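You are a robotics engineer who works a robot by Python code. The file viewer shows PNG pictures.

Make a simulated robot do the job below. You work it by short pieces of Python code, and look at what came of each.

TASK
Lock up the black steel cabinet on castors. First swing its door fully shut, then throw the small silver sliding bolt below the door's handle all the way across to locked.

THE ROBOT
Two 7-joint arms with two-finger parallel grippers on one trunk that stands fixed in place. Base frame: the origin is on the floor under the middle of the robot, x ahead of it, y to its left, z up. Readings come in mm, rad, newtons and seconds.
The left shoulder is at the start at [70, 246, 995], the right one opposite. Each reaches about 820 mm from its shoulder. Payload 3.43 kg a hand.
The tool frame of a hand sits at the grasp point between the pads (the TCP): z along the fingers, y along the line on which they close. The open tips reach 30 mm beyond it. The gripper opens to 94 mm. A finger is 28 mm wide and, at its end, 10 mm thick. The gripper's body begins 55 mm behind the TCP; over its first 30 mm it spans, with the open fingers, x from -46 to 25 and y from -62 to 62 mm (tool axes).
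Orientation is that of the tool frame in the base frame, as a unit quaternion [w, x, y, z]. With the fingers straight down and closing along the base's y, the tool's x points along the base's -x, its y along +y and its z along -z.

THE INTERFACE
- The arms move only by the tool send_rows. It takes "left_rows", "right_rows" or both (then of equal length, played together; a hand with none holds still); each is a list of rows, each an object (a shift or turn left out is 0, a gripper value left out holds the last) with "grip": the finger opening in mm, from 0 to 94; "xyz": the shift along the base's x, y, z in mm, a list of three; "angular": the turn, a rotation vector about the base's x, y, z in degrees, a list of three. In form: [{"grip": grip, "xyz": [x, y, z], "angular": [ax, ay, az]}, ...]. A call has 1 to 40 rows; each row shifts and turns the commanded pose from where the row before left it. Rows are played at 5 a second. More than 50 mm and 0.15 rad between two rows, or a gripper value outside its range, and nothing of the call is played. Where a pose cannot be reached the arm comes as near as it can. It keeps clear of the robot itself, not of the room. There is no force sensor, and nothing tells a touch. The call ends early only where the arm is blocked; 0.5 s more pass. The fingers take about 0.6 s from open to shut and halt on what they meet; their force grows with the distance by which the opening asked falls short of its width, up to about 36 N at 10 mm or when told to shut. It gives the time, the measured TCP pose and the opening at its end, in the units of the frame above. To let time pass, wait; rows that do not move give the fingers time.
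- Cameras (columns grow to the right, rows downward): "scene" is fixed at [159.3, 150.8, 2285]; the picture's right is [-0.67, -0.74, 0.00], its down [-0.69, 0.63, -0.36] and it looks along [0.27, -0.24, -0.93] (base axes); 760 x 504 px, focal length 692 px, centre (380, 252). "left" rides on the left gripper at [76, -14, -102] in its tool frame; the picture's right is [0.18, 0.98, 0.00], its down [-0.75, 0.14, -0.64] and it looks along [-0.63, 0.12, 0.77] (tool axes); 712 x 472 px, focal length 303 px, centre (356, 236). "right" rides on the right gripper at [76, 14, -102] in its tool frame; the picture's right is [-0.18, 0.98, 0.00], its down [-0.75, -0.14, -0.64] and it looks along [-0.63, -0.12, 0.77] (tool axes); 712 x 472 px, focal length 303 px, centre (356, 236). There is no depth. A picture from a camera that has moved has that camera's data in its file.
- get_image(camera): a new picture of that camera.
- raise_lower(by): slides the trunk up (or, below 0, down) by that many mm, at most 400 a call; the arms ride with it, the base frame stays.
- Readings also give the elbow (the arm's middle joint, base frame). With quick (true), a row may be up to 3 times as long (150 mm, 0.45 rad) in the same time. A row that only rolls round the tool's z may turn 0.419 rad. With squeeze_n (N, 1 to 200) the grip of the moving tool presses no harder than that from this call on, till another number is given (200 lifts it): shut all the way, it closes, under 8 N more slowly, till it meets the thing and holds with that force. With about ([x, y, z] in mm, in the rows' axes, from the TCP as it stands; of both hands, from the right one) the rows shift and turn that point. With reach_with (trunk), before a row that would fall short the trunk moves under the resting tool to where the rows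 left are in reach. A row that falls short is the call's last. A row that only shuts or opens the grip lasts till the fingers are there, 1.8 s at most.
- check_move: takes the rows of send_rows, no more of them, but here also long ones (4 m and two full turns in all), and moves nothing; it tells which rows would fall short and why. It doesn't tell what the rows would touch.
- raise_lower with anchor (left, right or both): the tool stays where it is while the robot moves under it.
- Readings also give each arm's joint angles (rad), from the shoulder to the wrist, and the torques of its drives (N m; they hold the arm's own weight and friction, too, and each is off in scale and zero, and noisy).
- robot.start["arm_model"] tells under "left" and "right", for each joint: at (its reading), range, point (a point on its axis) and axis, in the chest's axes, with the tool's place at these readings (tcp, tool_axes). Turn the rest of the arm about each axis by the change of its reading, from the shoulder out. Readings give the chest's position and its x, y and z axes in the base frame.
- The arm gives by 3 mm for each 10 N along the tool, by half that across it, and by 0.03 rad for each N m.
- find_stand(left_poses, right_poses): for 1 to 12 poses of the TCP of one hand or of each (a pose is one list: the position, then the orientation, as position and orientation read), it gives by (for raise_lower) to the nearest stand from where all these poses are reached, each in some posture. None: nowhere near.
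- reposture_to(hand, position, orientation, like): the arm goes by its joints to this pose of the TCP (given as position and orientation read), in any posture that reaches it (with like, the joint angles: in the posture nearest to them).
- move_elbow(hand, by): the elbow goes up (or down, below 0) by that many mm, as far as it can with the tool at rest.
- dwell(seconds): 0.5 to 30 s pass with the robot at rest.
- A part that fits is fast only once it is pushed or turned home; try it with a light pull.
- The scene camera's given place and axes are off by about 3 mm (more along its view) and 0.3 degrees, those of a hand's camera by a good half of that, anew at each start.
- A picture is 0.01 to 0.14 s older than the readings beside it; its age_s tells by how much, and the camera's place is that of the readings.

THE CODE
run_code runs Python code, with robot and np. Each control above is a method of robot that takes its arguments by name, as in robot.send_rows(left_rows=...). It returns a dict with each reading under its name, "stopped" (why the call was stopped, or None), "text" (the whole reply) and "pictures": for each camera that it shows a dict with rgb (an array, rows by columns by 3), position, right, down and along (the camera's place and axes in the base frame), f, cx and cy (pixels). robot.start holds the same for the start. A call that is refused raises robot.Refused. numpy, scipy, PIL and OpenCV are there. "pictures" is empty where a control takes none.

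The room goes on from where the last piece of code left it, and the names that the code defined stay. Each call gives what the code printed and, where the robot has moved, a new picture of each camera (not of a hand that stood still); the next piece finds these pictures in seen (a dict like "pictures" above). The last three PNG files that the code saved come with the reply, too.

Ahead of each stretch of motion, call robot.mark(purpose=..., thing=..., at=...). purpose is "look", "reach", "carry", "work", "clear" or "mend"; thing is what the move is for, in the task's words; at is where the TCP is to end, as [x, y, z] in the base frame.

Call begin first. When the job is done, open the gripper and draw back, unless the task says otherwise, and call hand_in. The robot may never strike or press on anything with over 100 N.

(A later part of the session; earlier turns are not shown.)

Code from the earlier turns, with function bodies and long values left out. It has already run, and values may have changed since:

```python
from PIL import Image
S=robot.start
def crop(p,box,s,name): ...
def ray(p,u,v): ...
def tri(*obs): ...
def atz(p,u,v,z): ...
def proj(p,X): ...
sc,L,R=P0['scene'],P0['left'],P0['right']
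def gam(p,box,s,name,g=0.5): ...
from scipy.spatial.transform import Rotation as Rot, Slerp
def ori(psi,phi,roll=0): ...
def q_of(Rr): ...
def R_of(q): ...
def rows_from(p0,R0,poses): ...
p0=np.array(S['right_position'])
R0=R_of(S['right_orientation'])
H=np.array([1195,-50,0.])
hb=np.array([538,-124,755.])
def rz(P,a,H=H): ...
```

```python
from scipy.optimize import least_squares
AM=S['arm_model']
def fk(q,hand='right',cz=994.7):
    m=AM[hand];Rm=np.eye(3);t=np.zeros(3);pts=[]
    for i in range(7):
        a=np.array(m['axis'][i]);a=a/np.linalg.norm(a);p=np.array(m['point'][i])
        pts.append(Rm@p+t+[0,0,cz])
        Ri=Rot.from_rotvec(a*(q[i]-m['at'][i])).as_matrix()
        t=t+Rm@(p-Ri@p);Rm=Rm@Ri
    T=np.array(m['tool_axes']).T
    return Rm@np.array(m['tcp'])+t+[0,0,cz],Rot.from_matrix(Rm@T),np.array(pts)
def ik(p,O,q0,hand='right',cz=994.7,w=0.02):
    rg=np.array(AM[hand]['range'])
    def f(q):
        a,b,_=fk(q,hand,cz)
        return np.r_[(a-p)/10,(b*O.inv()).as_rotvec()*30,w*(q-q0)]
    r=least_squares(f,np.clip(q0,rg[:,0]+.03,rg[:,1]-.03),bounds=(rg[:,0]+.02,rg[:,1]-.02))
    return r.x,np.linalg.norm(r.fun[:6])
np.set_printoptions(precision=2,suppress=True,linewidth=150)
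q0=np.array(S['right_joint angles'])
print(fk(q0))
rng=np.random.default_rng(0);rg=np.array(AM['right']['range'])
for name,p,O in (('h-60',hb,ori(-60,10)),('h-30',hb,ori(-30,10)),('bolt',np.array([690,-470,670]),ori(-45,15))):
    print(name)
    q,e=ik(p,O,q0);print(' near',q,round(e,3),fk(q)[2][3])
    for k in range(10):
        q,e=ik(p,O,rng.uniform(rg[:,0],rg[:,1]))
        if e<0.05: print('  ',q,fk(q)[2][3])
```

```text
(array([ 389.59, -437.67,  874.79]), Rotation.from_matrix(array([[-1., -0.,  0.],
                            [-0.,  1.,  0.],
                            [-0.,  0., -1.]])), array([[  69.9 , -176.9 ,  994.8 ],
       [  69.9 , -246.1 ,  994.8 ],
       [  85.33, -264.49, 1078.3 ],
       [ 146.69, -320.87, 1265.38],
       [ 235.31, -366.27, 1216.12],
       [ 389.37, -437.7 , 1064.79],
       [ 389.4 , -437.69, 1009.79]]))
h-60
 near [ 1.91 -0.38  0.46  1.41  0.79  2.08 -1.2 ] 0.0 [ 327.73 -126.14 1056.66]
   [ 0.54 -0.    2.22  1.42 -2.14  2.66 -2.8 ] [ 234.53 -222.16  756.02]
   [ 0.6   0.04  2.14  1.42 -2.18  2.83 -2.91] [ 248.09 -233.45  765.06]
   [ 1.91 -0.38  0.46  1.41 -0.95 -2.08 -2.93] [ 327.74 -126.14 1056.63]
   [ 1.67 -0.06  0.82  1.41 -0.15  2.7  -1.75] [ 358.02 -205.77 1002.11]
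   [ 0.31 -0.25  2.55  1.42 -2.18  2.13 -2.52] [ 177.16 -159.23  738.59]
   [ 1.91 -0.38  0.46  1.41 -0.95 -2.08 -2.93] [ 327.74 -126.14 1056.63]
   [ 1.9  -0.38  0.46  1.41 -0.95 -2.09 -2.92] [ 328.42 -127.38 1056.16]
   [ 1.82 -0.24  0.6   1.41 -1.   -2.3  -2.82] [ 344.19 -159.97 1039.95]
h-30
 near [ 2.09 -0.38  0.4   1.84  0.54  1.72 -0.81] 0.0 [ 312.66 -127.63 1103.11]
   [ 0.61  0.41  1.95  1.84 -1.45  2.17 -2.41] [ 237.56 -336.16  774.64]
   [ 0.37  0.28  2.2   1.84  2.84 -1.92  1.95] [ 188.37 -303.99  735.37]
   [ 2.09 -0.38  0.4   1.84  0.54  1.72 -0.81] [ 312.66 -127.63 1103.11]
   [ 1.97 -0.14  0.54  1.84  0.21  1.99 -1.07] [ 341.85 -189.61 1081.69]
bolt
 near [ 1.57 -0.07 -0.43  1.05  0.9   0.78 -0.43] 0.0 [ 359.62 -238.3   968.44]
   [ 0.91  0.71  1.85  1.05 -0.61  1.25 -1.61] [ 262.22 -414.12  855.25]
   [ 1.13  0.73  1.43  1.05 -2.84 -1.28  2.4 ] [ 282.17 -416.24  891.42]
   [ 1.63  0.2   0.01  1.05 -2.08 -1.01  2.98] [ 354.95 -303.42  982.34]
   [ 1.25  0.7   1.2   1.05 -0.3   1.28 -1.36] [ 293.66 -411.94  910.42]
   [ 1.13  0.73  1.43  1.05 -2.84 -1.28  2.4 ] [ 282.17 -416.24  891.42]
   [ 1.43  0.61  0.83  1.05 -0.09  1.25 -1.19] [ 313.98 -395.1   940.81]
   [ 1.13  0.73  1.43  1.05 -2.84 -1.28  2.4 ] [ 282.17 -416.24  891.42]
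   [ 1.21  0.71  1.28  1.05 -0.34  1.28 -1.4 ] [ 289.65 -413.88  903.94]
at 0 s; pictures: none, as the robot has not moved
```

```python
def jpath(qa,qb,n):
    return [fk(qa+(qb-qa)*k/n)[:2] for k in range(1,n+1)]
for nm,roll,seed in (('camdown',0,[1.97,-.2,.54,1.6,.5,1.9,-1.1]),('camup',180,[1.97,-.2,.54,1.6,-.8,-1.9,.2])):
  for psi0,psi1,phi in ((-60,-45,10),(-45,-45,15),(-45,-45,0)):
    O=ori(psi0,phi,roll);pre=hb-90*O.apply([0,0,1])
    q1,e=ik(pre,O,np.array(seed))
    path=jpath(q0,q1,12)
    poses=path+[(hb,O)]+[(rz(hb,35*k/4),ori(psi0+(psi1-psi0)*k/4,phi,roll)) for k in (1,2,3,4)]+[([690,-470,670],ori(psi1,phi,roll)),([670,-490,670],ori(psi1,phi,roll))]
    print(nm,psi0,phi,q1,round(e,3));print(np.array([p for p,_ in path])[1::2].round(0).tolist())
    r=robot.check_move(right_rows=rows_from(p0,R0,poses));print('   ',r['text'])
print(r.keys())
```

```text
camdown -60 10 [ 1.8  -0.38  0.72  1.35  0.31  2.6  -1.58] 0.0
[[541.0, -392.0, 878.0], [654.0, -304.0, 890.0], [704.0, -204.0, 897.0], [689.0, -127.0, 885.0], [619.0, -84.0, 839.0], [494.0, -47.0, 771.0]]
    right hand would fall short: row 8, 9, 10, 11, 12, 13, 14 (row 8: the arm would meet the robot's body; short by 35.0 mm and 0.157 rad; another posture of the arm reaches the last pose; with reach_with the robot looks for a place from which the rows are in reach)
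camdown -45 15 [ 2.06 -0.35  0.71  1.73  0.64  2.12 -1.14] 0.0
[[512.0, -380.0, 869.0], [602.0, -300.0, 868.0], [645.0, -216.0, 862.0], [637.0, -146.0, 845.0], [580.0, -96.0, 814.0], [477.0, -63.0, 778.0]]
    every row is in reach
camdown -45 0 [ 1.79 -0.38  0.64  1.58 -0.01  2.7  -1.55] 0.0
[[526.0, -398.0, 865.0], [629.0, -316.0, 863.0], [675.0, -215.0, 860.0], [658.0, -131.0, 847.0], [590.0, -85.0, 814.0], [474.0, -60.0, 755.0]]
    every row is in reach
camup -60 10 [ 1.8  -0.38  0.72  1.35 -0.71 -2.6   0.55] 0.0
[[401.0, -412.0, 869.0], [423.0, -381.0, 861.0], [455.0, -331.0, 847.0], [486.0, -256.0, 823.0], [502.0, -158.0, 794.0], [494.0, -47.0, 771.0]]
    right hand would fall short: row 8, 9, 10, 11, 12, 13, 14, 15 (row 8: the arm would meet the robot's body; short by 36.0 mm and 0.175 rad; another posture of the arm reaches the last pose; with reach_with the robot looks for a place from which the rows are in reach)
camup -45 15 [ 2.08 -0.38  0.69  1.73 -1.04 -2.07  0.29] 0.0
[[395.0, -413.0, 867.0], [412.0, -385.0, 861.0], [440.0, -343.0, 850.0], [471.0, -276.0, 831.0], [488.0, -180.0, 804.0], [477.0, -63.0, 778.0]]
    every row is in reach
camup -45 0 [ 1.79 -0.38  0.64  1.58 -0.85 -2.7   0.75] 0.0
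[[381.0, -417.0, 862.0], [390.0, -398.0, 856.0], [421.0, -362.0, 847.0], [461.0, -293.0, 824.0], [485.0, -189.0, 788.0], [474.0, -60.0, 755.0]]
    every row is in reach
dict_keys(['stopped', 'text', 'every row is in reach', 'pictures'])
at 0 s; pictures: scene
```

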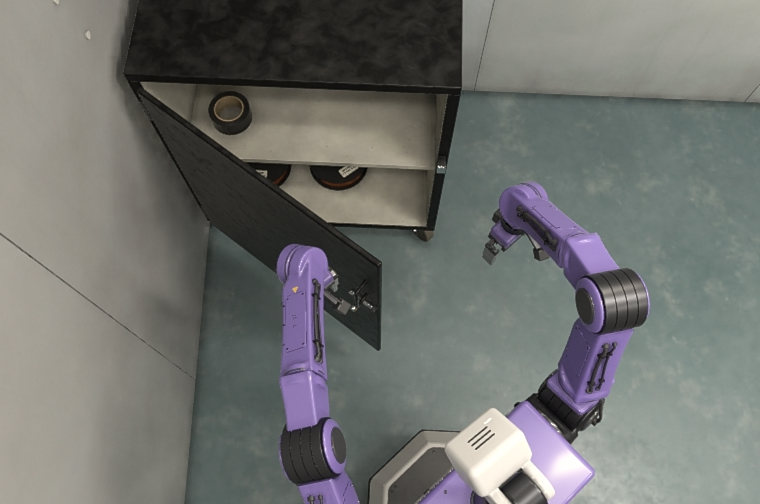

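```python
def box_pts(x,y,z,n=4):
    return np.array([[a,b,c] for a in np.linspace(*x,n) for b in np.linspace(*y,n) for c in np.linspace(*z,n)])
def hand_pts(w,side=1):
    return np.vstack([box_pts((-14,14),(w/2,w/2+10),(0,30),3),box_pts((-14,14),(-w/2-10,-w/2),(0,30),3),
      box_pts((-14,14),(w/2,w/2+20),(-55,0),3),box_pts((-14,14),(-w/2-20,-w/2),(-55,0),3),
      box_pts((-46,30),(-68,68),(-140,-55),5),box_pts((55,105),(14*side-25,14*side+25),(-135,-85),3),box_pts((-50,50),(-50,50),(-240,-140),4)])
def door_dist(P,ang=0):
    a=np.radians(190+ang);t=np.array([np.cos(a),np.sin(a),0]);n=np.array([t[1],-t[0],0])
    r=P-H;u=r@t;v=r@n
    d=np.c_[np.maximum(0,np.maximum(u-688,-u)),np.maximum(0,np.maximum(v-2,-14-v)),np.maximum(0,np.maximum(P[:,2]-962,175-P[:,2]))]
    return np.linalg.norm(d,axis=1).min()
LH=R_of(S['left_orientation']).apply(hand_pts(94,-1))+S['left_position']
from scipy.spatial.distance import cdist
def bez(C,s):
    C=[np.array(c,float) for c in C]
    while len(C)>1: C=[a*(1-s)+b*s for a,b in zip(C[:-1],C[1:])]
    return C[0]
def ease(n,a=0.25):
    s=np.linspace(0,1,2001);v=np.minimum(1,np.minimum(s,1-s)/a);v=np.sin(v*np.pi/2)+1e-6;c=np.cumsum(v);c=(c-c[0])/(c[-1]-c[0])
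    return np.interp(np.arange(1,n+1)/n,s,c)
OG=ori(-45,18,180);zg=OG.apply([0,0,1])
pre=hb-85*zg
for C in ([p0,[400,-300,810],[400,-100,780],pre],[p0,[410,-300,790],[420,-110,770],pre]):
    sl=Slerp([0,1],Rot.concatenate([R0,OG]));ss=ease(24,0.2)
    poses=[(bez(C,s),sl(s),94+(40-94)*min(1,s*1.6)) for s in ss]
    q=q0.copy()
    for k,(p,O,w) in enumerate(poses):
        q,e=ik(p,O,q);Pw=O.apply(hand_pts(w))+p
        if k%2: print(k,p.round(0),q,round(e,2),'door',round(door_dist(Pw)),'left',round(cdist(Pw,LH).min()),'wrist',fk(q)[2][5].round(0),'elb',fk(q)[2][3].round(0))
    rows=rows_from(p0,R0,poses)
    print(max(np.linalg.norm(r['xyz']) for r in rows),max(np.radians(np.linalg.norm(r['angular'])) for r in rows))
    ext=[(hb-15*zg,OG)]+[(rz(hb,35*k/4)-15*zg,OG) for k in (1,2,3,4)]+[([690,-460,670],OG),([670,-490,670],OG)]
    print(robot.check_move(right_rows=rows_from(p0,R0,poses+ext))['text'])
```

```text
1 [ 391. -425.  868.] [ 2.93  0.17 -0.45  2.07  0.11 -0.95 -0.18] 0.0 door 188 left 270 wrist [ 395. -417. 1058.] elb [ 155. -308. 1266.]
3 [ 393. -390.  854.] [ 2.88  0.05 -0.33  2.14  0.04 -0.87 -0.18] 0.0 door 142 left 218 wrist [ 403. -359. 1041.] elb [ 171. -269. 1267.]
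5 [ 396. -346.  839.] [ 2.83 -0.12 -0.18  2.19 -0.02 -0.81 -0.16] 0.0 door 102 left 143 wrist [ 407. -288. 1019.] elb [ 185. -216. 1260.]
7 [ 399. -301.  825.] [ 2.8  -0.3  -0.01  2.2  -0.06 -0.8  -0.11] 0.0 door 70 left 75 wrist [ 407. -216.  995.] elb [ 190. -160. 1245.]
9 [ 403. -256.  813.] [ 2.77 -0.38  0.17  2.17 -0.22 -0.87  0.06] 0.0 door 37 left 33 wrist [ 402. -148.  969.] elb [ 194. -134. 1233.]
11 [ 409. -213.  803.] [ 2.69 -0.38  0.35  2.1  -0.42 -1.05  0.26] 0.0 door 31 left 18 wrist [393. -85. 943.] elb [ 210. -129. 1221.]
13 [ 417. -173.  795.] [ 2.58 -0.38  0.49  2.01 -0.55 -1.27  0.39] 0.0 door 56 left 52 wrist [382. -32. 918.] elb [ 233. -125. 1203.]
15 [ 427. -137.  789.] [ 2.44 -0.38  0.58  1.92 -0.66 -1.51  0.45] 0.0 door 54 left 71 wrist [371.  11. 894.] elb [ 258. -123. 1180.]
17 [ 440. -107.  785.] [ 2.31 -0.38  0.65  1.84 -0.76 -1.73  0.45] 0.0 door 55 left 82 wrist [361.  42. 872.] elb [ 279. -122. 1154.]
19 [457. -84. 782.] [ 2.21 -0.38  0.68  1.78 -0.88 -1.89  0.38] 0.0 door 71 left 83 wrist [354.  59. 855.] elb [ 294. -121. 1132.]
21 [474. -70. 781.] [ 2.15 -0.38  0.68  1.76 -1.   -1.94  0.26] 0.0 door 69 left 74 wrist [353.  62. 843.] elb [ 301. -121. 1120.]
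23 [481. -67. 781.] [ 2.14 -0.38  0.68  1.76 -1.06 -1.94  0.21] 0.0 door 66 left 73 wrist [353.  61. 840.] elb [ 303. -122. 1117.]
23.72587380615695 0.12250286845941191
every row is in reach
1 [ 392. -425.  867.] [ 2.93  0.17 -0.45  2.06  0.1  -0.95 -0.18] 0.0 door 187 left 269 wrist [ 396. -417. 1056.] elb [ 156. -309. 1266.]
3 [ 396. -391.  849.] [ 2.86  0.05 -0.33  2.13  0.03 -0.86 -0.18] 0.0 door 140 left 216 wrist [ 406. -360. 1036.] elb [ 176. -271. 1264.]
5 [ 402. -347.  830.] [ 2.79 -0.12 -0.18  2.17 -0.03 -0.79 -0.15] 0.0 door 96 left 142 wrist [ 413. -289. 1010.] elb [ 195. -217. 1256.]
7 [ 407. -303.  814.] [ 2.75 -0.3  -0.03  2.17 -0.07 -0.78 -0.11] 0.0 door 62 left 72 wrist [ 415. -218.  984.] elb [ 204. -161. 1239.]
9 [ 413. -259.  802.] [ 2.71 -0.38  0.15  2.13 -0.24 -0.86  0.07] 0.0 door 27 left 32 wrist [ 412. -151.  958.] elb [ 209. -134. 1225.]
11 [ 420. -217.  792.] [ 2.63 -0.38  0.32  2.06 -0.45 -1.04  0.27] 0.0 door 21 left 17 wrist [404. -89. 932.] elb [ 224. -130. 1212.]
13 [ 428. -177.  785.] [ 2.52 -0.38  0.45  1.97 -0.59 -1.26  0.39] 0.0 door 44 left 43 wrist [394. -36. 908.] elb [ 245. -126. 1194.]
15 [ 438. -142.  781.] [ 2.4  -0.38  0.55  1.89 -0.69 -1.5   0.44] 0.0 door 42 left 65 wrist [382.   7. 885.] elb [ 266. -124. 1172.]
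17 [ 449. -111.  779.] [ 2.29 -0.38  0.62  1.81 -0.79 -1.71  0.43] 0.0 door 46 left 75 wrist [370.  38. 866.] elb [ 284. -122. 1149.]
19 [463. -86. 779.] [ 2.2  -0.38  0.67  1.77 -0.9  -1.87  0.36] 0.0 door 67 left 81 wrist [360.  56. 851.] elb [ 296. -121. 1129.]
21 [475. -71. 780.] [ 2.15 -0.38  0.68  1.75 -1.01 -1.93  0.26] 0.0 door 67 left 73 wrist [354.  61. 843.] elb [ 301. -121. 1119.]
23 [481. -67. 781.] [ 2.14 -0.38  0.68  1.76 -1.06 -1.94  0.21] 0.0 door 66 left 73 wrist [353.  61. 840.] elb [ 303. -122. 1117.]
23.932390313788773 0.12250286845941191
every row is in reach
at 0 s; pictures: scene
```

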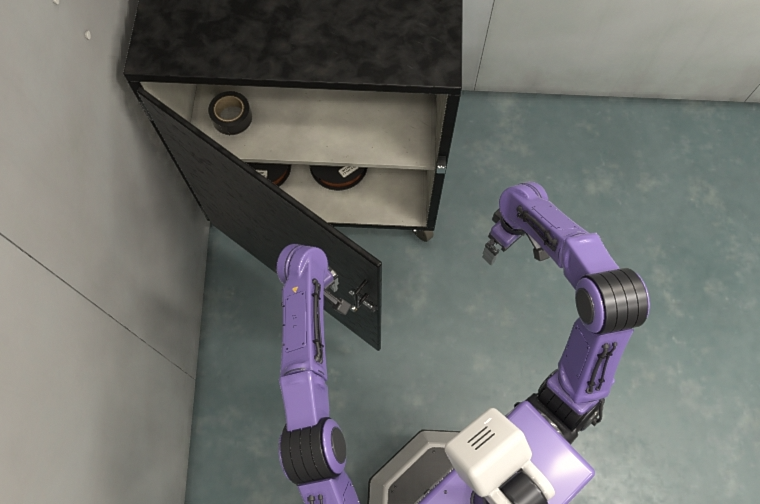

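```python
def arm_pts(q):
    J=fk(q)[2];return np.array([J[3]+(J[5]-J[3])*s for s in np.linspace(0,1,8)])
res=[]
for C in ([p0,[380,-330,740],[370,-110,730],pre],[p0,[370,-330,720],[380,-110,740],pre],[p0,[380,-330,760],[360,-110,740],pre],[p0,[370,-350,730],[390,-110,730],pre]):
  for pw in (1.0,1.25):
    ss=ease(24,0.2)
    poses=[(bez(C,s),sl(1-(1-s)**pw),94+(40-94)*min(1,s*1.6)) for s in ss]
    q=q0.copy();dd=[];dl=[];da=[];qs=[]
    for k,(p,O,w) in enumerate(poses):
        q,e=ik(p,O,q);Pw=O.apply(hand_pts(w))+p
        dd.append(door_dist(Pw));dl.append(cdist(Pw,LH).min());da.append(cdist(arm_pts(q),LH).min()-50);qs.append(q)
    rows=rows_from(p0,R0,poses)
    ext=[(hb-15*zg,OG)]+[(rz(hb,35*k/4)-15*zg,OG) for k in (1,2,3,4)]+[([690,-460,670],OG),([670,-490,670],OG)]
    print(C[1:3],pw,'door',round(min(dd)),'left',round(min(dl)),'fore',round(min(da)),'rot',round(max(np.radians(np.linalg.norm(r['angular'])) for r in rows),3),'min|q6|',np.abs(np.array(qs)[:,5]).min().round(2),robot.check_move(right_rows=rows_from(p0,R0,poses+ext))['text'])
```

```text
[[380, -330, 740], [370, -110, 730]] 1.0 door 52 left 50 fore 73 rot 0.123 min|q6| 0.62 every row is in reach
[[380, -330, 740], [370, -110, 730]] 1.25 door 56 left 60 fore 84 rot 0.146 min|q6| 0.62 every row is in reach
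[[370, -330, 720], [380, -110, 740]] 1.0 door 51 left 54 fore 74 rot 0.123 min|q6| 0.6 every row is in reach
[[370, -330, 720], [380, -110, 740]] 1.25 door 56 left 64 fore 84 rot 0.146 min|q6| 0.59 every row is in reach
[[380, -330, 760], [360, -110, 740]] 1.0 door 55 left 42 fore 74 rot 0.123 min|q6| 0.65 every row is in reach
[[380, -330, 760], [360, -110, 740]] 1.25 door 60 left 53 fore 84 rot 0.146 min|q6| 0.64 every row is in reach
[[370, -350, 730], [390, -110, 730]] 1.0 door 46 left 57 fore 73 rot 0.123 min|q6| 0.59 every row is in reach
[[370, -350, 730], [390, -110, 730]] 1.25 door 53 left 67 fore 84 rot 0.146 min|q6| 0.58 every row is in reach
at 0 s; pictures: scene
```

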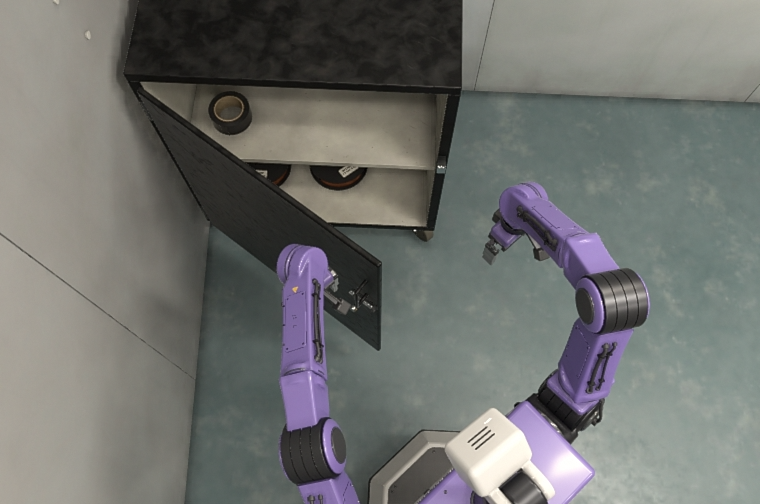

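```python
C=[p0,[370,-330,730],[378,-110,745],pre]
poses=[(bez(C,s),sl(1-(1-s)**1.2),94+(40-94)*min(1,s*1.6)) for s in ease(24,0.2)]
rows=rows_from(p0,R0,poses)
chk=robot.check_move(right_rows=rows);print(chk['text'])
if chk['text'].startswith('every row'):
    robot.mark(purpose='reach',thing="the cabinet door's handle",at=[float(v) for v in pre])
    r1=robot.send_rows(right_rows=rows);print(r1['text'])
    cmd_p,cmd_R=pre.copy(),OG
```

```text
every row is in reach
clock: 6.5
left_position: [568.0, -31.0, 904.2]
left_orientation: [0.0, 0.001, 1.0, 0.0]
left_width: 94.2
left_joint angles: [2.257, -0.229, 0.618, 0.977, 0.115, -1.574, 1.126]
left_joint torques: [15.57, 5.77, 2.63, -7.85, 0.1, 0.11, 0.06]
left_elbow: [299.6, 165.9, 1149.4]
right_position: [480.6, -66.7, 783.3]
right_orientation: [0.225, 0.748, -0.312, 0.541]
right_width: 40.1
right_joint angles: [1.99, -0.204, 0.801, 1.761, -1.082, -2.243, 0.33]
right_joint torques: [9.65, 4.85, 5.87, -1.88, -0.7, -0.74, -0.1]
right_elbow: [333.3, -168.9, 1090.9]
right joints allow a turn about the tool's z of: [1.222, -3.665]
trunk travel left (down, up): [-575.0, 265.0]
chest position: [-0.3, 0.0, 993.3]
chest axes: [[1.0, 0.0, -0.0001], [0.0, 1.0, -0.0001], [0.0001, 0.0001, 1.0]]
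at 6 s; pictures: scene, right
```

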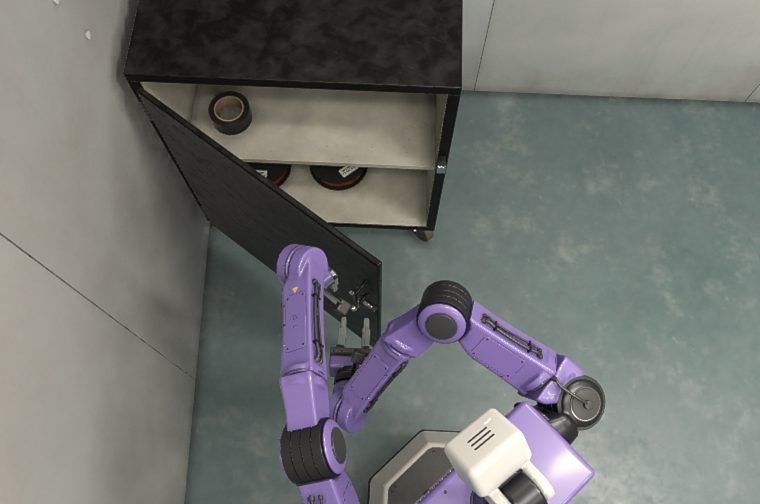

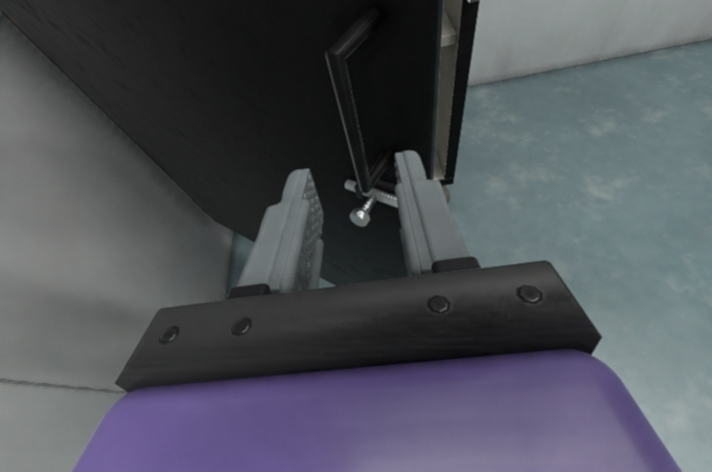

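```python
P1=dict(seen);R1=P1['right']
gam(R1,(300,0,500,250),4,'a.png',0.5)
gam(R1,(330,140,430,240),9,'b.png',0.6)
print({a:b for a,b in R1.items() if a!='rgb'})
for X in ([538,-125,713],[538,-125,797],[551,-121,665]): print(proj(R1,X))
```

```text
{'position': array([419.7, -25. , 887.1]), 'right': array([-0.74, -0.65, -0.17]), 'down': array([-0.5 ,  0.7 , -0.51]), 'along': array([ 0.46, -0.29, -0.84]), 'f': 303.2, 'cx': 356.0, 'cy': 236.0, 'age_s': 0.026}
[367.16 183.87]
[344.15  78.46]
[361.11 215.57]
at 6 s; pictures: a.png, b.png
```

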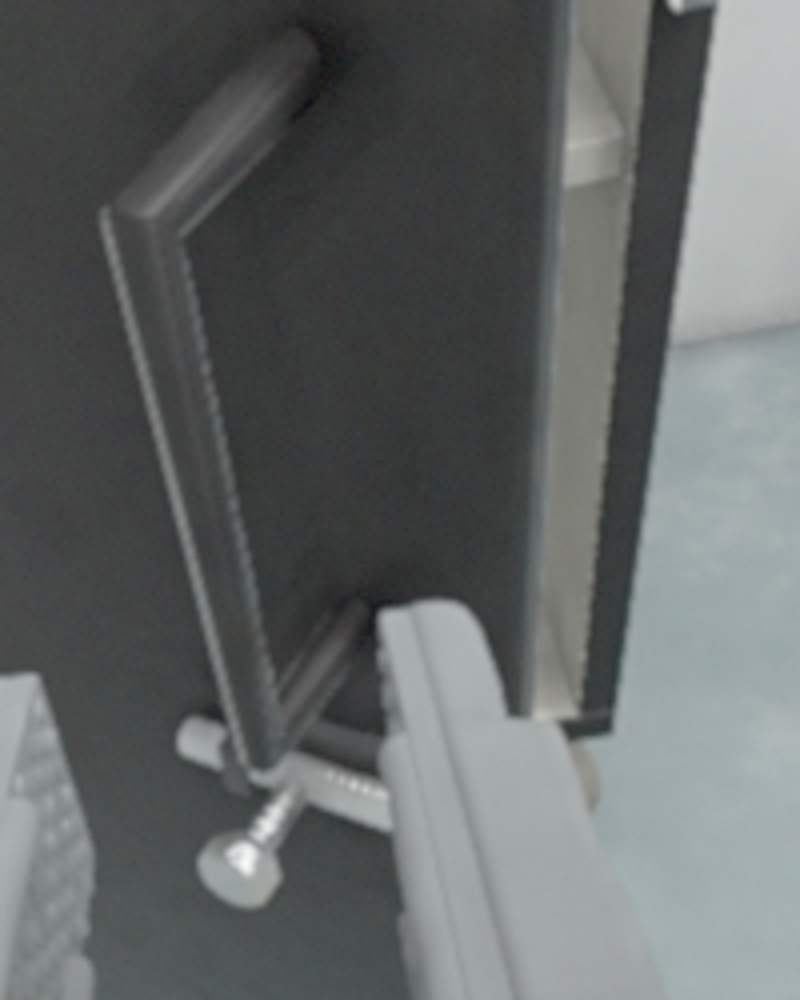

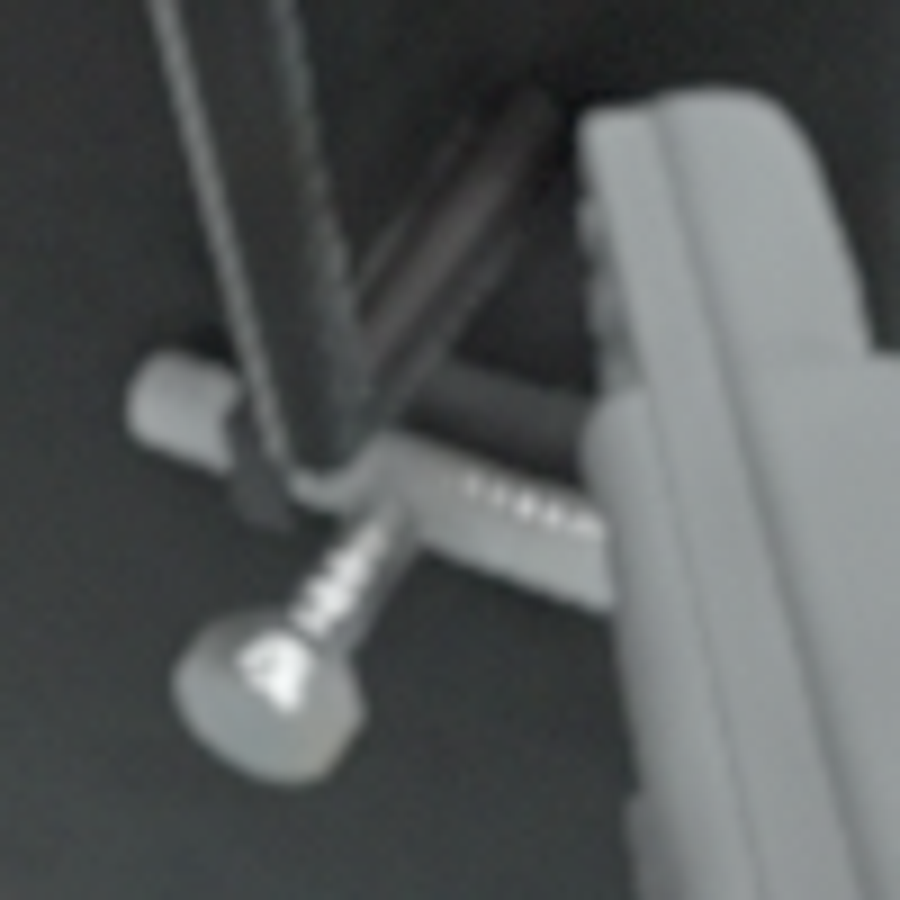

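```python
np.set_printoptions(precision=1,suppress=True,linewidth=150)
ht=tri((R1,336.5,56),(L,206,49));print('handle top',ht)
print('top root',tri((R1,376,13),(L,134,48.6)))
hl=tri((R1,365,187),(L,252,27.5),(R,685,192));print('handle low',hl)
print('low root',tri((R1,388,154),(L,204,26.5)))
kn=tri((R1,360,217),(L,268.5,40.6),(R,649.7,178.6));print('knob',kn)
print('stem root',tri((R1,373,195.5),(L,238,40)))
print('tail',tri((R1,346,183.5),(L,245.3,77)))
print('cab bottom right',tri((R1,453,184),(R,329,164)))
print('cab br scene',tri((R1,453,184),(R,329,164),(sc,434,230.5)))
print('keeper',tri((R1,473,2),(sc,441,173)))
print('hinge bottom',tri((R1,217,222),(L,318.5,222),(sc,210,221)))
for z in (170,180,190): print(z,atz(R1,217,222,z),atz(R1,255,244,z),atz(R1,323,279,z),atz(L,299.5,0,z),atz(L,318.5,222,z))
gam(R1,(0,0,356,300),3,'a.png',0.45)
```

```text
handle top (array([ 535.1, -121.2,  811.4]), [0.2, 0.2])
top root (array([ 542.2, -159.9,  812. ]), [0.4, 0.4])
handle low (array([ 537.3, -122.8,  711.7]), [1.0, 2.6, 2.0])
low root (array([ 541.2, -157. ,  716.1]), [1.5, 1.5])
knob (array([ 550.4, -119.5,  664.5]), [0.6, 1.2, 0.8])
stem root (array([ 554.5, -145.2,  667.5]), [1.9, 1.9])
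tail (array([ 584.7, -139.9,  669.8]), [1.1, 1.1])
cab bottom right (array([ 693.3, -573.1,  175. ]), [3.3, 3.3])
cab br scene (array([ 697.5, -579. ,  169.6]), [5.5, 4.6, 6.5])
keeper (array([ 689. , -551.1,  638.7]), [1.0, 1.0])
hinge bottom (array([1222. ,  -54.6,  135.8]), [22.0, 42.1, 21.9])
170 [1216.   -48.8  170. ] [1041.  -75.  170.] [ 794.  -122.2  170. ] [ 543.8 -160.2  170. ] [1142.1  -54.2  170. ]
180 [1204.9  -48.4  180. ] [1032.4  -74.3  180. ] [ 788.8 -120.8  180. ] [ 543.2 -158.8  180. ] [1134.4  -54.1  180. ]
190 [1193.8  -48.1  190. ] [1023.7  -73.6  190. ] [ 783.5 -119.5  190. ] [ 542.5 -157.5  190. ] [1126.6  -54.   190. ]
at 6 s; pictures: a.png
```

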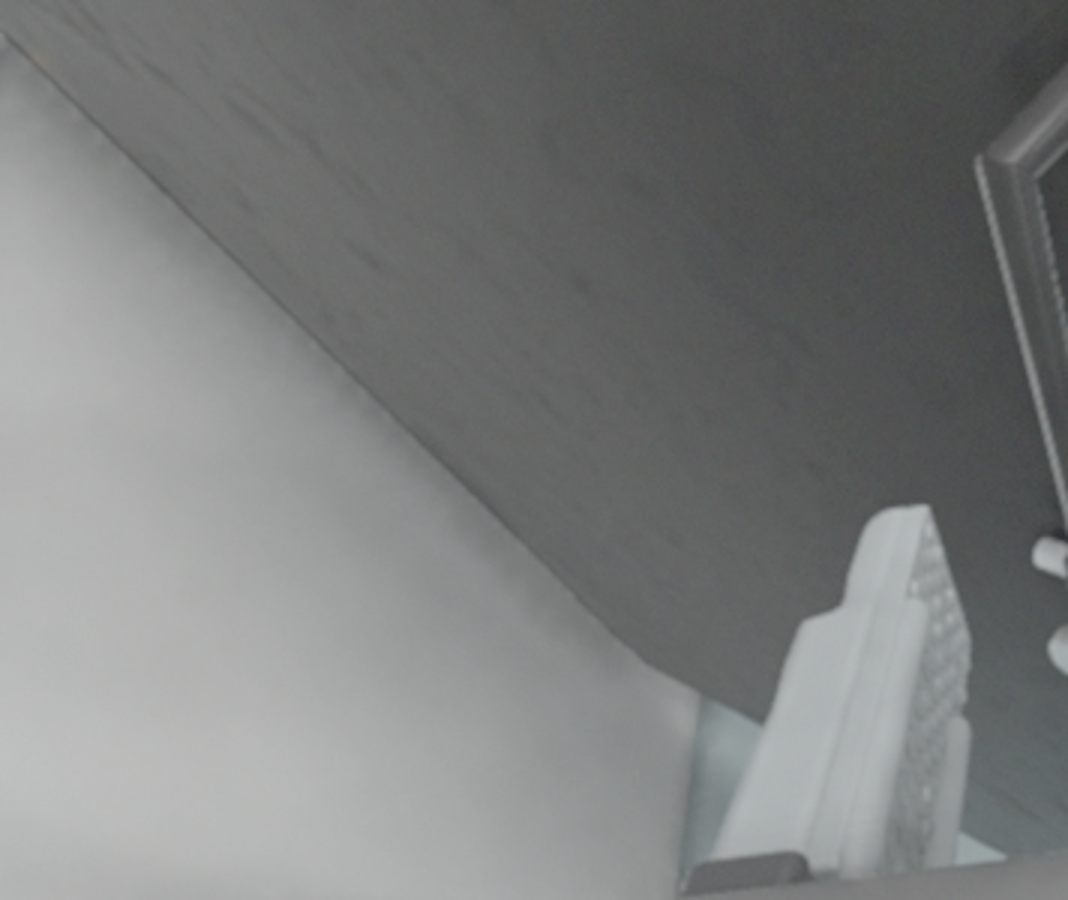

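```python
hb=np.array([535.7,-121.7,764.])
g=hb-15*zg
pm=np.array(r1['right_position'])
d=g-pm
ss=np.r_[0,ease(7,0.35)]
rows=[{'xyz':[float(v) for v in d*(b-a)],'grip':float(40-12*min(1,b*1.5))} for a,b in zip(ss[:-1],ss[1:])]
rows+=[{'grip':0}]
robot.mark(purpose='reach',thing="the cabinet door's handle",at=[float(v) for v in g])
r2=robot.send_rows(right_rows=rows,squeeze_n=28);print(g);print(r2['text'])
```

```text
[ 525.6 -111.6  768.6]
clock: 9.3
left_position: [568.4, -31.0, 903.8]
left_orientation: [0.0, 0.001, 1.0, 0.0]
left_width: 94.2
left_joint angles: [2.255, -0.229, 0.616, 0.981, 0.113, -1.569, 1.124]
left_joint torques: [15.72, 5.78, 2.72, -8.11, 0.15, 0.04, 0.06]
left_elbow: [302.0, 163.4, 1152.0]
right_position: [526.3, -112.0, 766.6]
right_orientation: [0.223, 0.75, -0.309, 0.541]
right_width: 9.4
right_joint angles: [1.904, -0.047, 0.752, 1.728, -1.319, -2.173, 0.209]
right_joint torques: [10.34, 2.46, 6.49, -0.91, 0.14, -0.47, -0.06]
right_elbow: [350.0, -213.8, 1066.4]
right joints allow a turn about the tool's z of: [2.793, -3.316]
trunk travel left (down, up): [-575.0, 265.0]
chest position: [-0.2, -0.3, 995.3]
chest axes: [[1.0, 0.0001, -0.0006], [-0.0001, 1.0, -0.0001], [0.0006, 0.0001, 1.0]]
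at 9 s; pictures: scene, right
```

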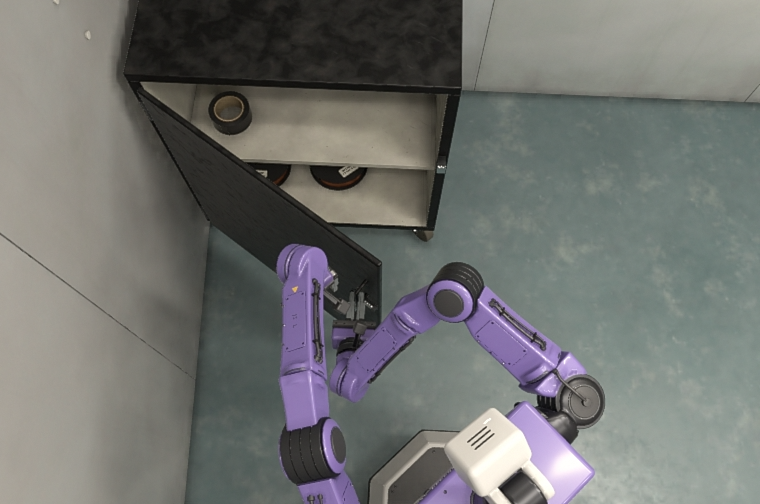

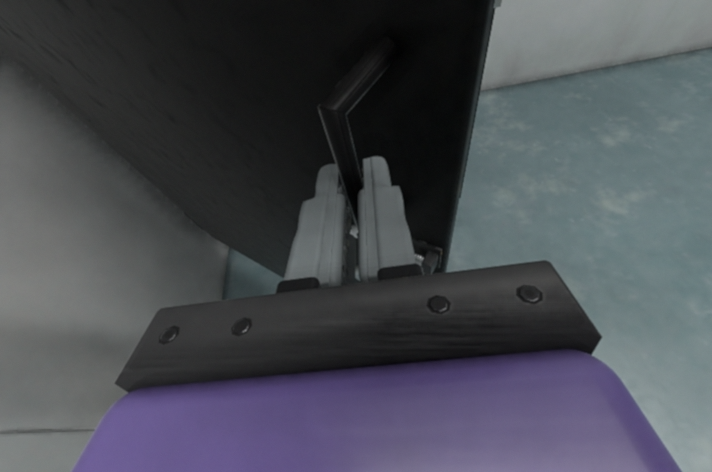

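```python
H=np.array([1197,-47,0.])
def swing_rows(a0,a1,n,e=0.25):
    aa=a0+(a1-a0)*np.r_[0,ease(n,e)]
    return [{'xyz':[float(v) for v in rz(hb,b,H)-rz(hb,a,H)]} for a,b in zip(aa[:-1],aa[1:])]
rows=swing_rows(0,32.5,24)
pg=np.array(r2['right_position']);end=pg+rz(hb,32.5,H)-hb
chk=robot.check_move(right_rows=rows);print(chk['text'])
if chk['text'].startswith('every row'):
    robot.mark(purpose='work',thing="the cabinet's door",at=[float(v) for v in end])
    r3=robot.send_rows(right_rows=rows);print(end);print(r3['text'])
```

```text
every row is in reach
[ 670.  -455.6  766.6]
clock: 14.6
left_position: [569.1, -31.7, 905.3]
left_orientation: [0.0, 0.001, 1.0, 0.0]
left_width: 94.2
left_joint angles: [2.255, -0.229, 0.618, 0.981, 0.113, -1.569, 1.124]
left_joint torques: [15.42, 5.47, 2.55, -8.14, 0.12, 0.06, 0.07]
left_elbow: [302.0, 163.4, 1152.0]
right_position: [669.2, -458.3, 768.2]
right_orientation: [0.222, 0.751, -0.307, 0.541]
right_width: 9.4
right_joint angles: [1.958, 0.579, 0.382, 1.456, -2.232, -1.246, -0.442]
right_joint torques: [13.76, -6.27, 8.55, -3.4, -1.88, -0.76, -0.05]
right_elbow: [307.9, -395.4, 1060.5]
right joints allow a turn about the tool's z of: [3.84, -3.142]
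trunk travel left (down, up): [-575.0, 265.0]
chest position: [-0.1, -0.7, 995.0]
chest axes: [[1.0, 0.0, 0.0002], [0.0, 1.0, 0.0008], [-0.0002, -0.0008, 1.0]]
at 15 s; pictures: scene, right
```

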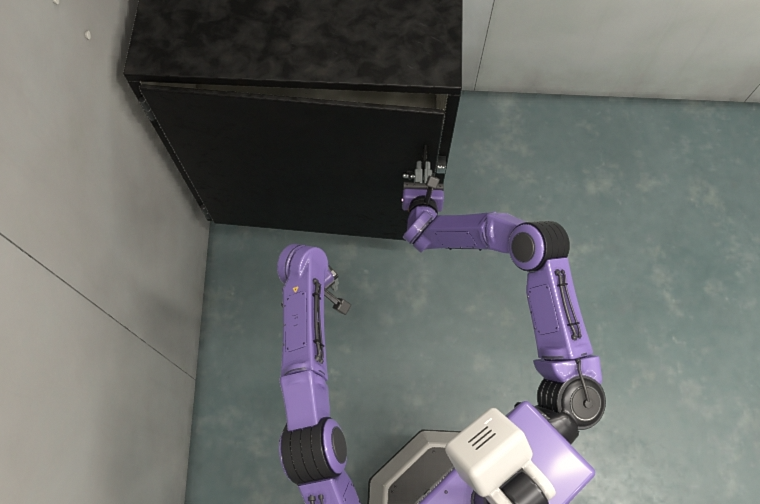

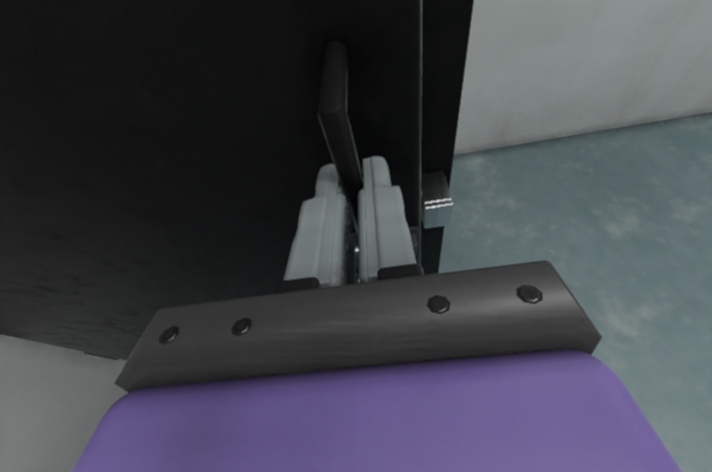

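```python
P3=dict(seen);R3=P3['right'];s3=P3['scene']
gam(R3,(340,130,500,290),6,'a.png',0.5)
gam(s3,(380,70,480,200),8,'b.png',0.5)
gam(s3,(110,60,480,260),3,'c.png',0.45)
print({a:b for a,b in R3.items() if a!='rgb'})
```

```text
{'position': array([ 608.1, -417.3,  871.7]), 'right': array([-0.7, -0.7, -0.2]), 'down': array([-0.5,  0.7, -0.5]), 'along': array([ 0.5, -0.3, -0.8]), 'f': 303.2, 'cx': 356.0, 'cy': 236.0, 'age_s': 0.04}
at 15 s; pictures: a.png, b.png, c.png
```

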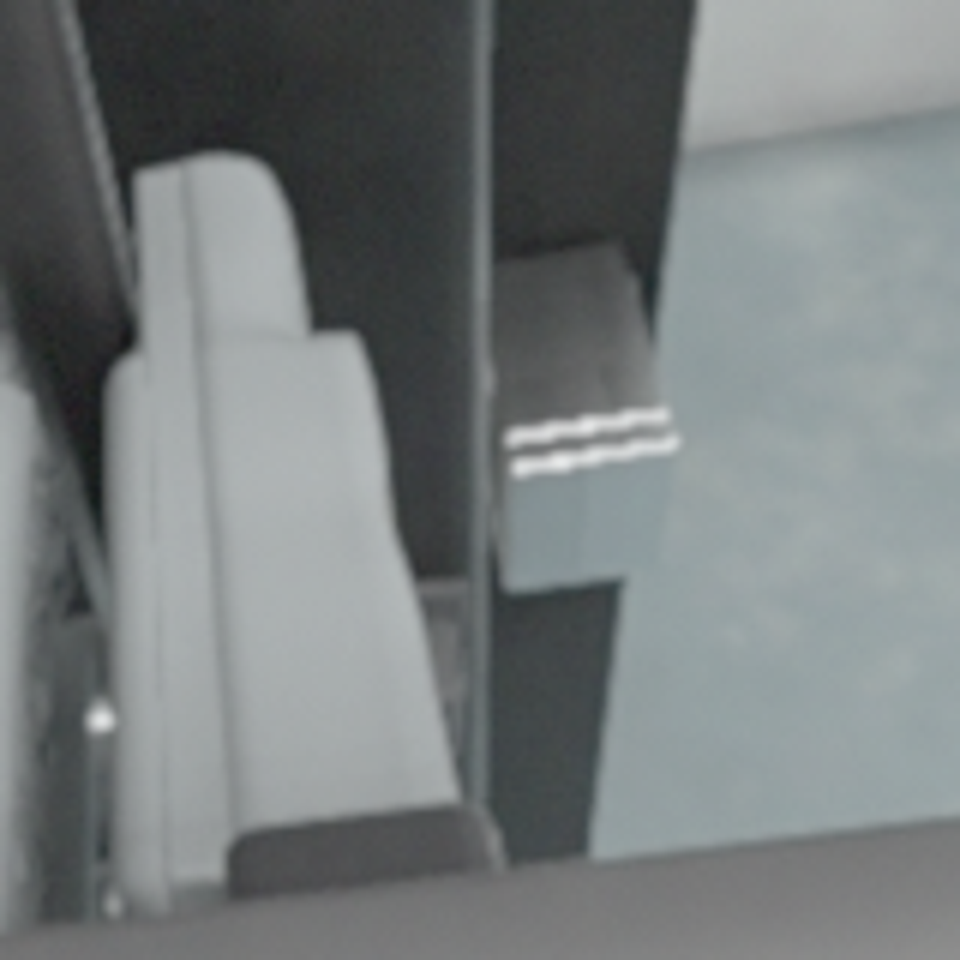

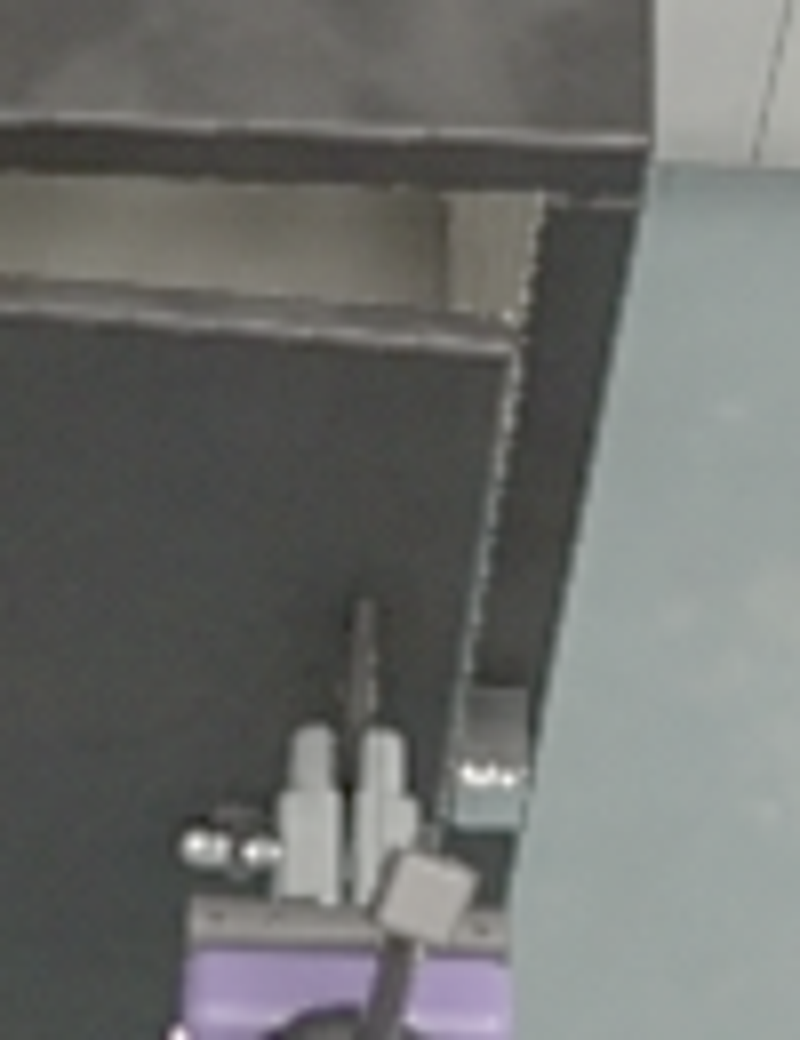

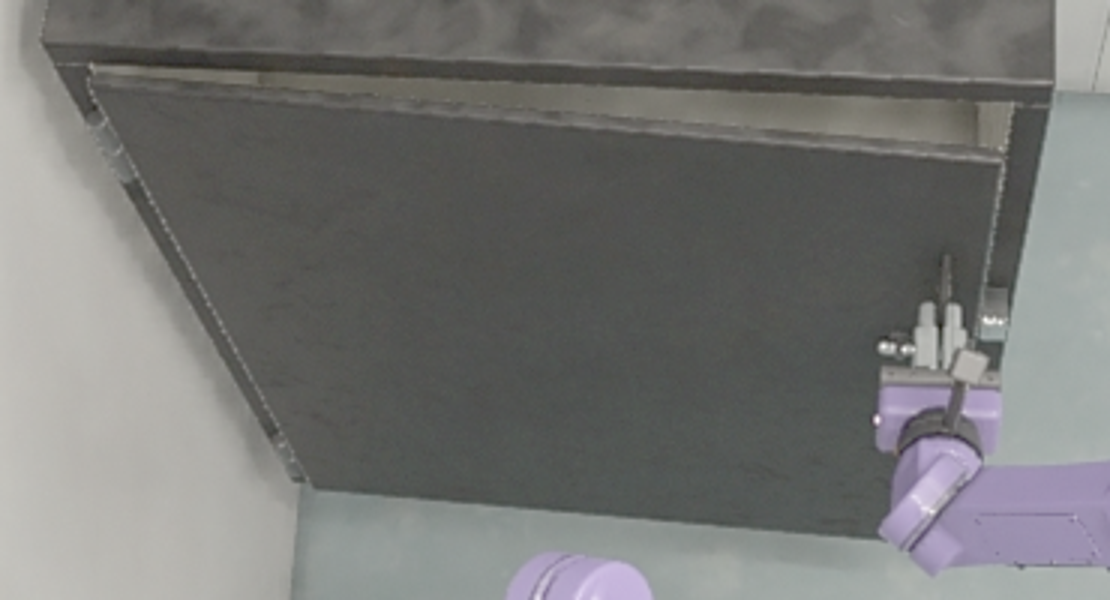

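```python
def ridge(p,a,b,hw=2):
    g=np.asarray(p['rgb']).astype(float).mean(2);out=[]
    for u in range(int(a[0])+8,int(b[0])-6):
        v=a[1]+(b[1]-a[1])*(u-a[0])/(b[0]-a[0]);v0=int(round(v))
        col=g[v0-hw:v0+hw+2,u];dd=col[:-1]-col[1:];k=np.argmax(dd)
        lo,hi=max(0,k-1),min(len(dd),k+2);w=np.maximum(dd[lo:hi],0)
        if w.sum()>0: out.append((u,v0-hw+(np.arange(lo,hi)*w).sum()/w.sum()+0.5))
    out=np.array(out)
    for _ in range(4):
        c=np.polyfit(out[:,0],out[:,1],1);e=out[:,1]-np.polyval(c,out[:,0]);out=out[np.abs(e)<max(0.5,2*e.std())]
    return c,e.std()
def edge_ang(p,a,b,z):
    c,sd=ridge(p,a,b);A=atz(p,a[0],np.polyval(c,a[0]),z);B=atz(p,b[0],np.polyval(c,b[0]),z)
    return round(float(np.degrees(np.arctan2(*(A-B)[1::-1]))),2),A,B,round(sd,2),np.polyval(c,[a[0],b[0]])
print('door',edge_ang(s3,(140.7,87.7),(444.4,113.5),960))
print('cab',edge_ang(s3,(124.5,74),(461,87.5),1000))
print('door0',edge_ang(sc,(137.5,91.7),(377.4,265.7),960))
print('keeper front top L',tri((R3,425,205.8),(s3,437,166.6)))
print('keeper front top R',tri((R3,452.8,201.7),(s3,445.8,167)))
print('keeper back top R',tri((R3,442.5,170.5),(s3,446,156)))
print('keeper front bot L',tri((R3,424,228.7),(s3,436.7,173.3),(R1,467.5,3)))
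print('door face n at handle root',rz([542.2,-159.9,812],32.5,H),'stem root',rz([554.5,-145.2,667],32.5,H))
```

```text
door (41.96, array([1196.4,  -63. ,  960. ]), array([ 685.4, -522.6,  960. ]), np.float64(0.19), array([ 88.1, 114. ]))
cab (44.8, array([1219.7,  -51.7, 1000. ]), array([ 692.4, -575.3, 1000. ]), np.float64(0.22), array([73.9, 88.1]))
door0 (9.89, array([1196.6,  -54.4,  960. ]), array([ 521.4, -172.1,  960. ]), np.float64(0.17), array([ 90.2, 264.9]))
keeper front top L (array([ 704.5, -555.5,  644.1]), [2.9, 2.9])
keeper front top R (array([ 682.9, -564.8,  658. ]), [3.1, 3.1])
keeper back top R (array([ 708. , -589.2,  657.2]), [1.6, 1.6])
keeper front bot L (array([ 692.2, -539.3,  641.5]), [3.1, 2.5, 0.9])
door face n at handle root [ 705.4 -494.   812. ] stem root [ 707.9 -475.   667. ]
at 15 s; pictures: none, as the robot has not moved
```

```python
rows=swing_rows(32.5,35.5,7,0.35)
end=np.array(r3['right_position'])+rz(hb,35.5,H)-rz(hb,32.5,H)
robot.mark(purpose='work',thing="the cabinet's door",at=[float(v) for v in end])
r4=robot.send_rows(right_rows=rows);print(end);print(r4['text'])
```

```text
[ 691.8 -484.8  768.2]
clock: 16.3
left_position: [568.9, -31.3, 905.5]
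left_orientation: [0.001, 0.001, 1.0, 0.0]
left_width: 94.2
left_joint angles: [2.257, -0.229, 0.618, 0.981, 0.113, -1.571, 1.126]
left_joint torques: [15.48, 5.51, 2.71, -8.08, 0.13, 0.06, 0.08]
left_elbow: [302.0, 163.4, 1152.0]
right_position: [689.3, -482.2, 769.1]
right_orientation: [0.222, 0.75, -0.308, 0.541]
right_width: 9.4
right_joint angles: [1.909, 0.574, 0.387, 1.316, -2.253, -1.129, -0.52]
right_joint torques: [14.35, -6.24, 8.01, -4.33, -1.96, -0.7, -0.23]
right_elbow: [312.7, -392.5, 1049.9]
right joints allow a turn about the tool's z of: [4.014, -3.316]
trunk travel left (down, up): [-575.0, 265.0]
chest position: [-0.1, -0.1, 994.7]
chest axes: [[1.0, -0.0001, 0.0005], [0.0001, 1.0, 0.0005], [-0.0005, -0.0005, 1.0]]
at 16 s; pictures: scene, right
```

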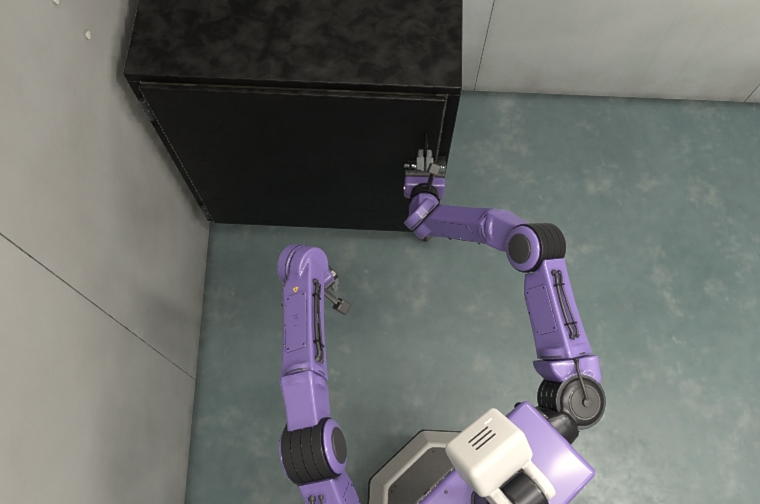

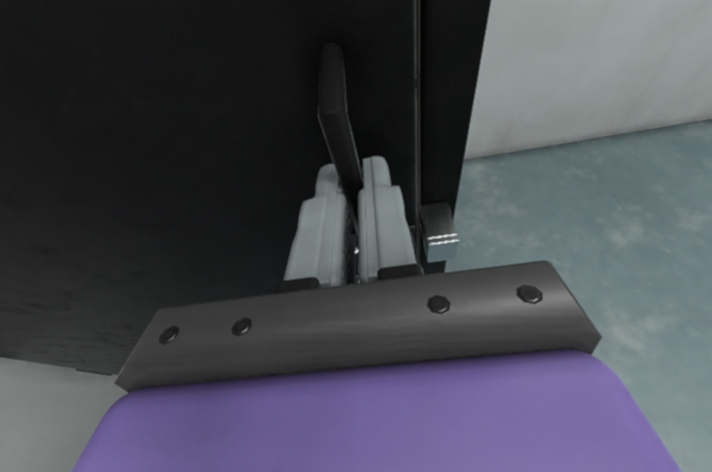

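```python
P4=dict(seen);R4=P4['right'];s4=P4['scene']
gam(R4,(340,130,500,290),6,'a.png',0.5)
gam(s4,(380,70,480,200),8,'b.png',0.5)
gam(s4,(110,60,480,260),3,'c.png',0.45)
print('door',edge_ang(s4,(141,88),(446,101),960))
print('cab',edge_ang(s4,(124.5,74),(461,87.5),1000))
```

```text
door (44.77, array([1196.3,  -63.8,  960. ]), array([ 707.2, -548.9,  960. ]), np.float64(0.17), array([ 87.9, 101. ]))
cab (44.79, array([1219.8,  -51.7, 1000. ]), array([ 692.3, -575.3, 1000. ]), np.float64(0.23), array([73.9, 88.1]))
at 16 s; pictures: a.png, b.png, c.png
```

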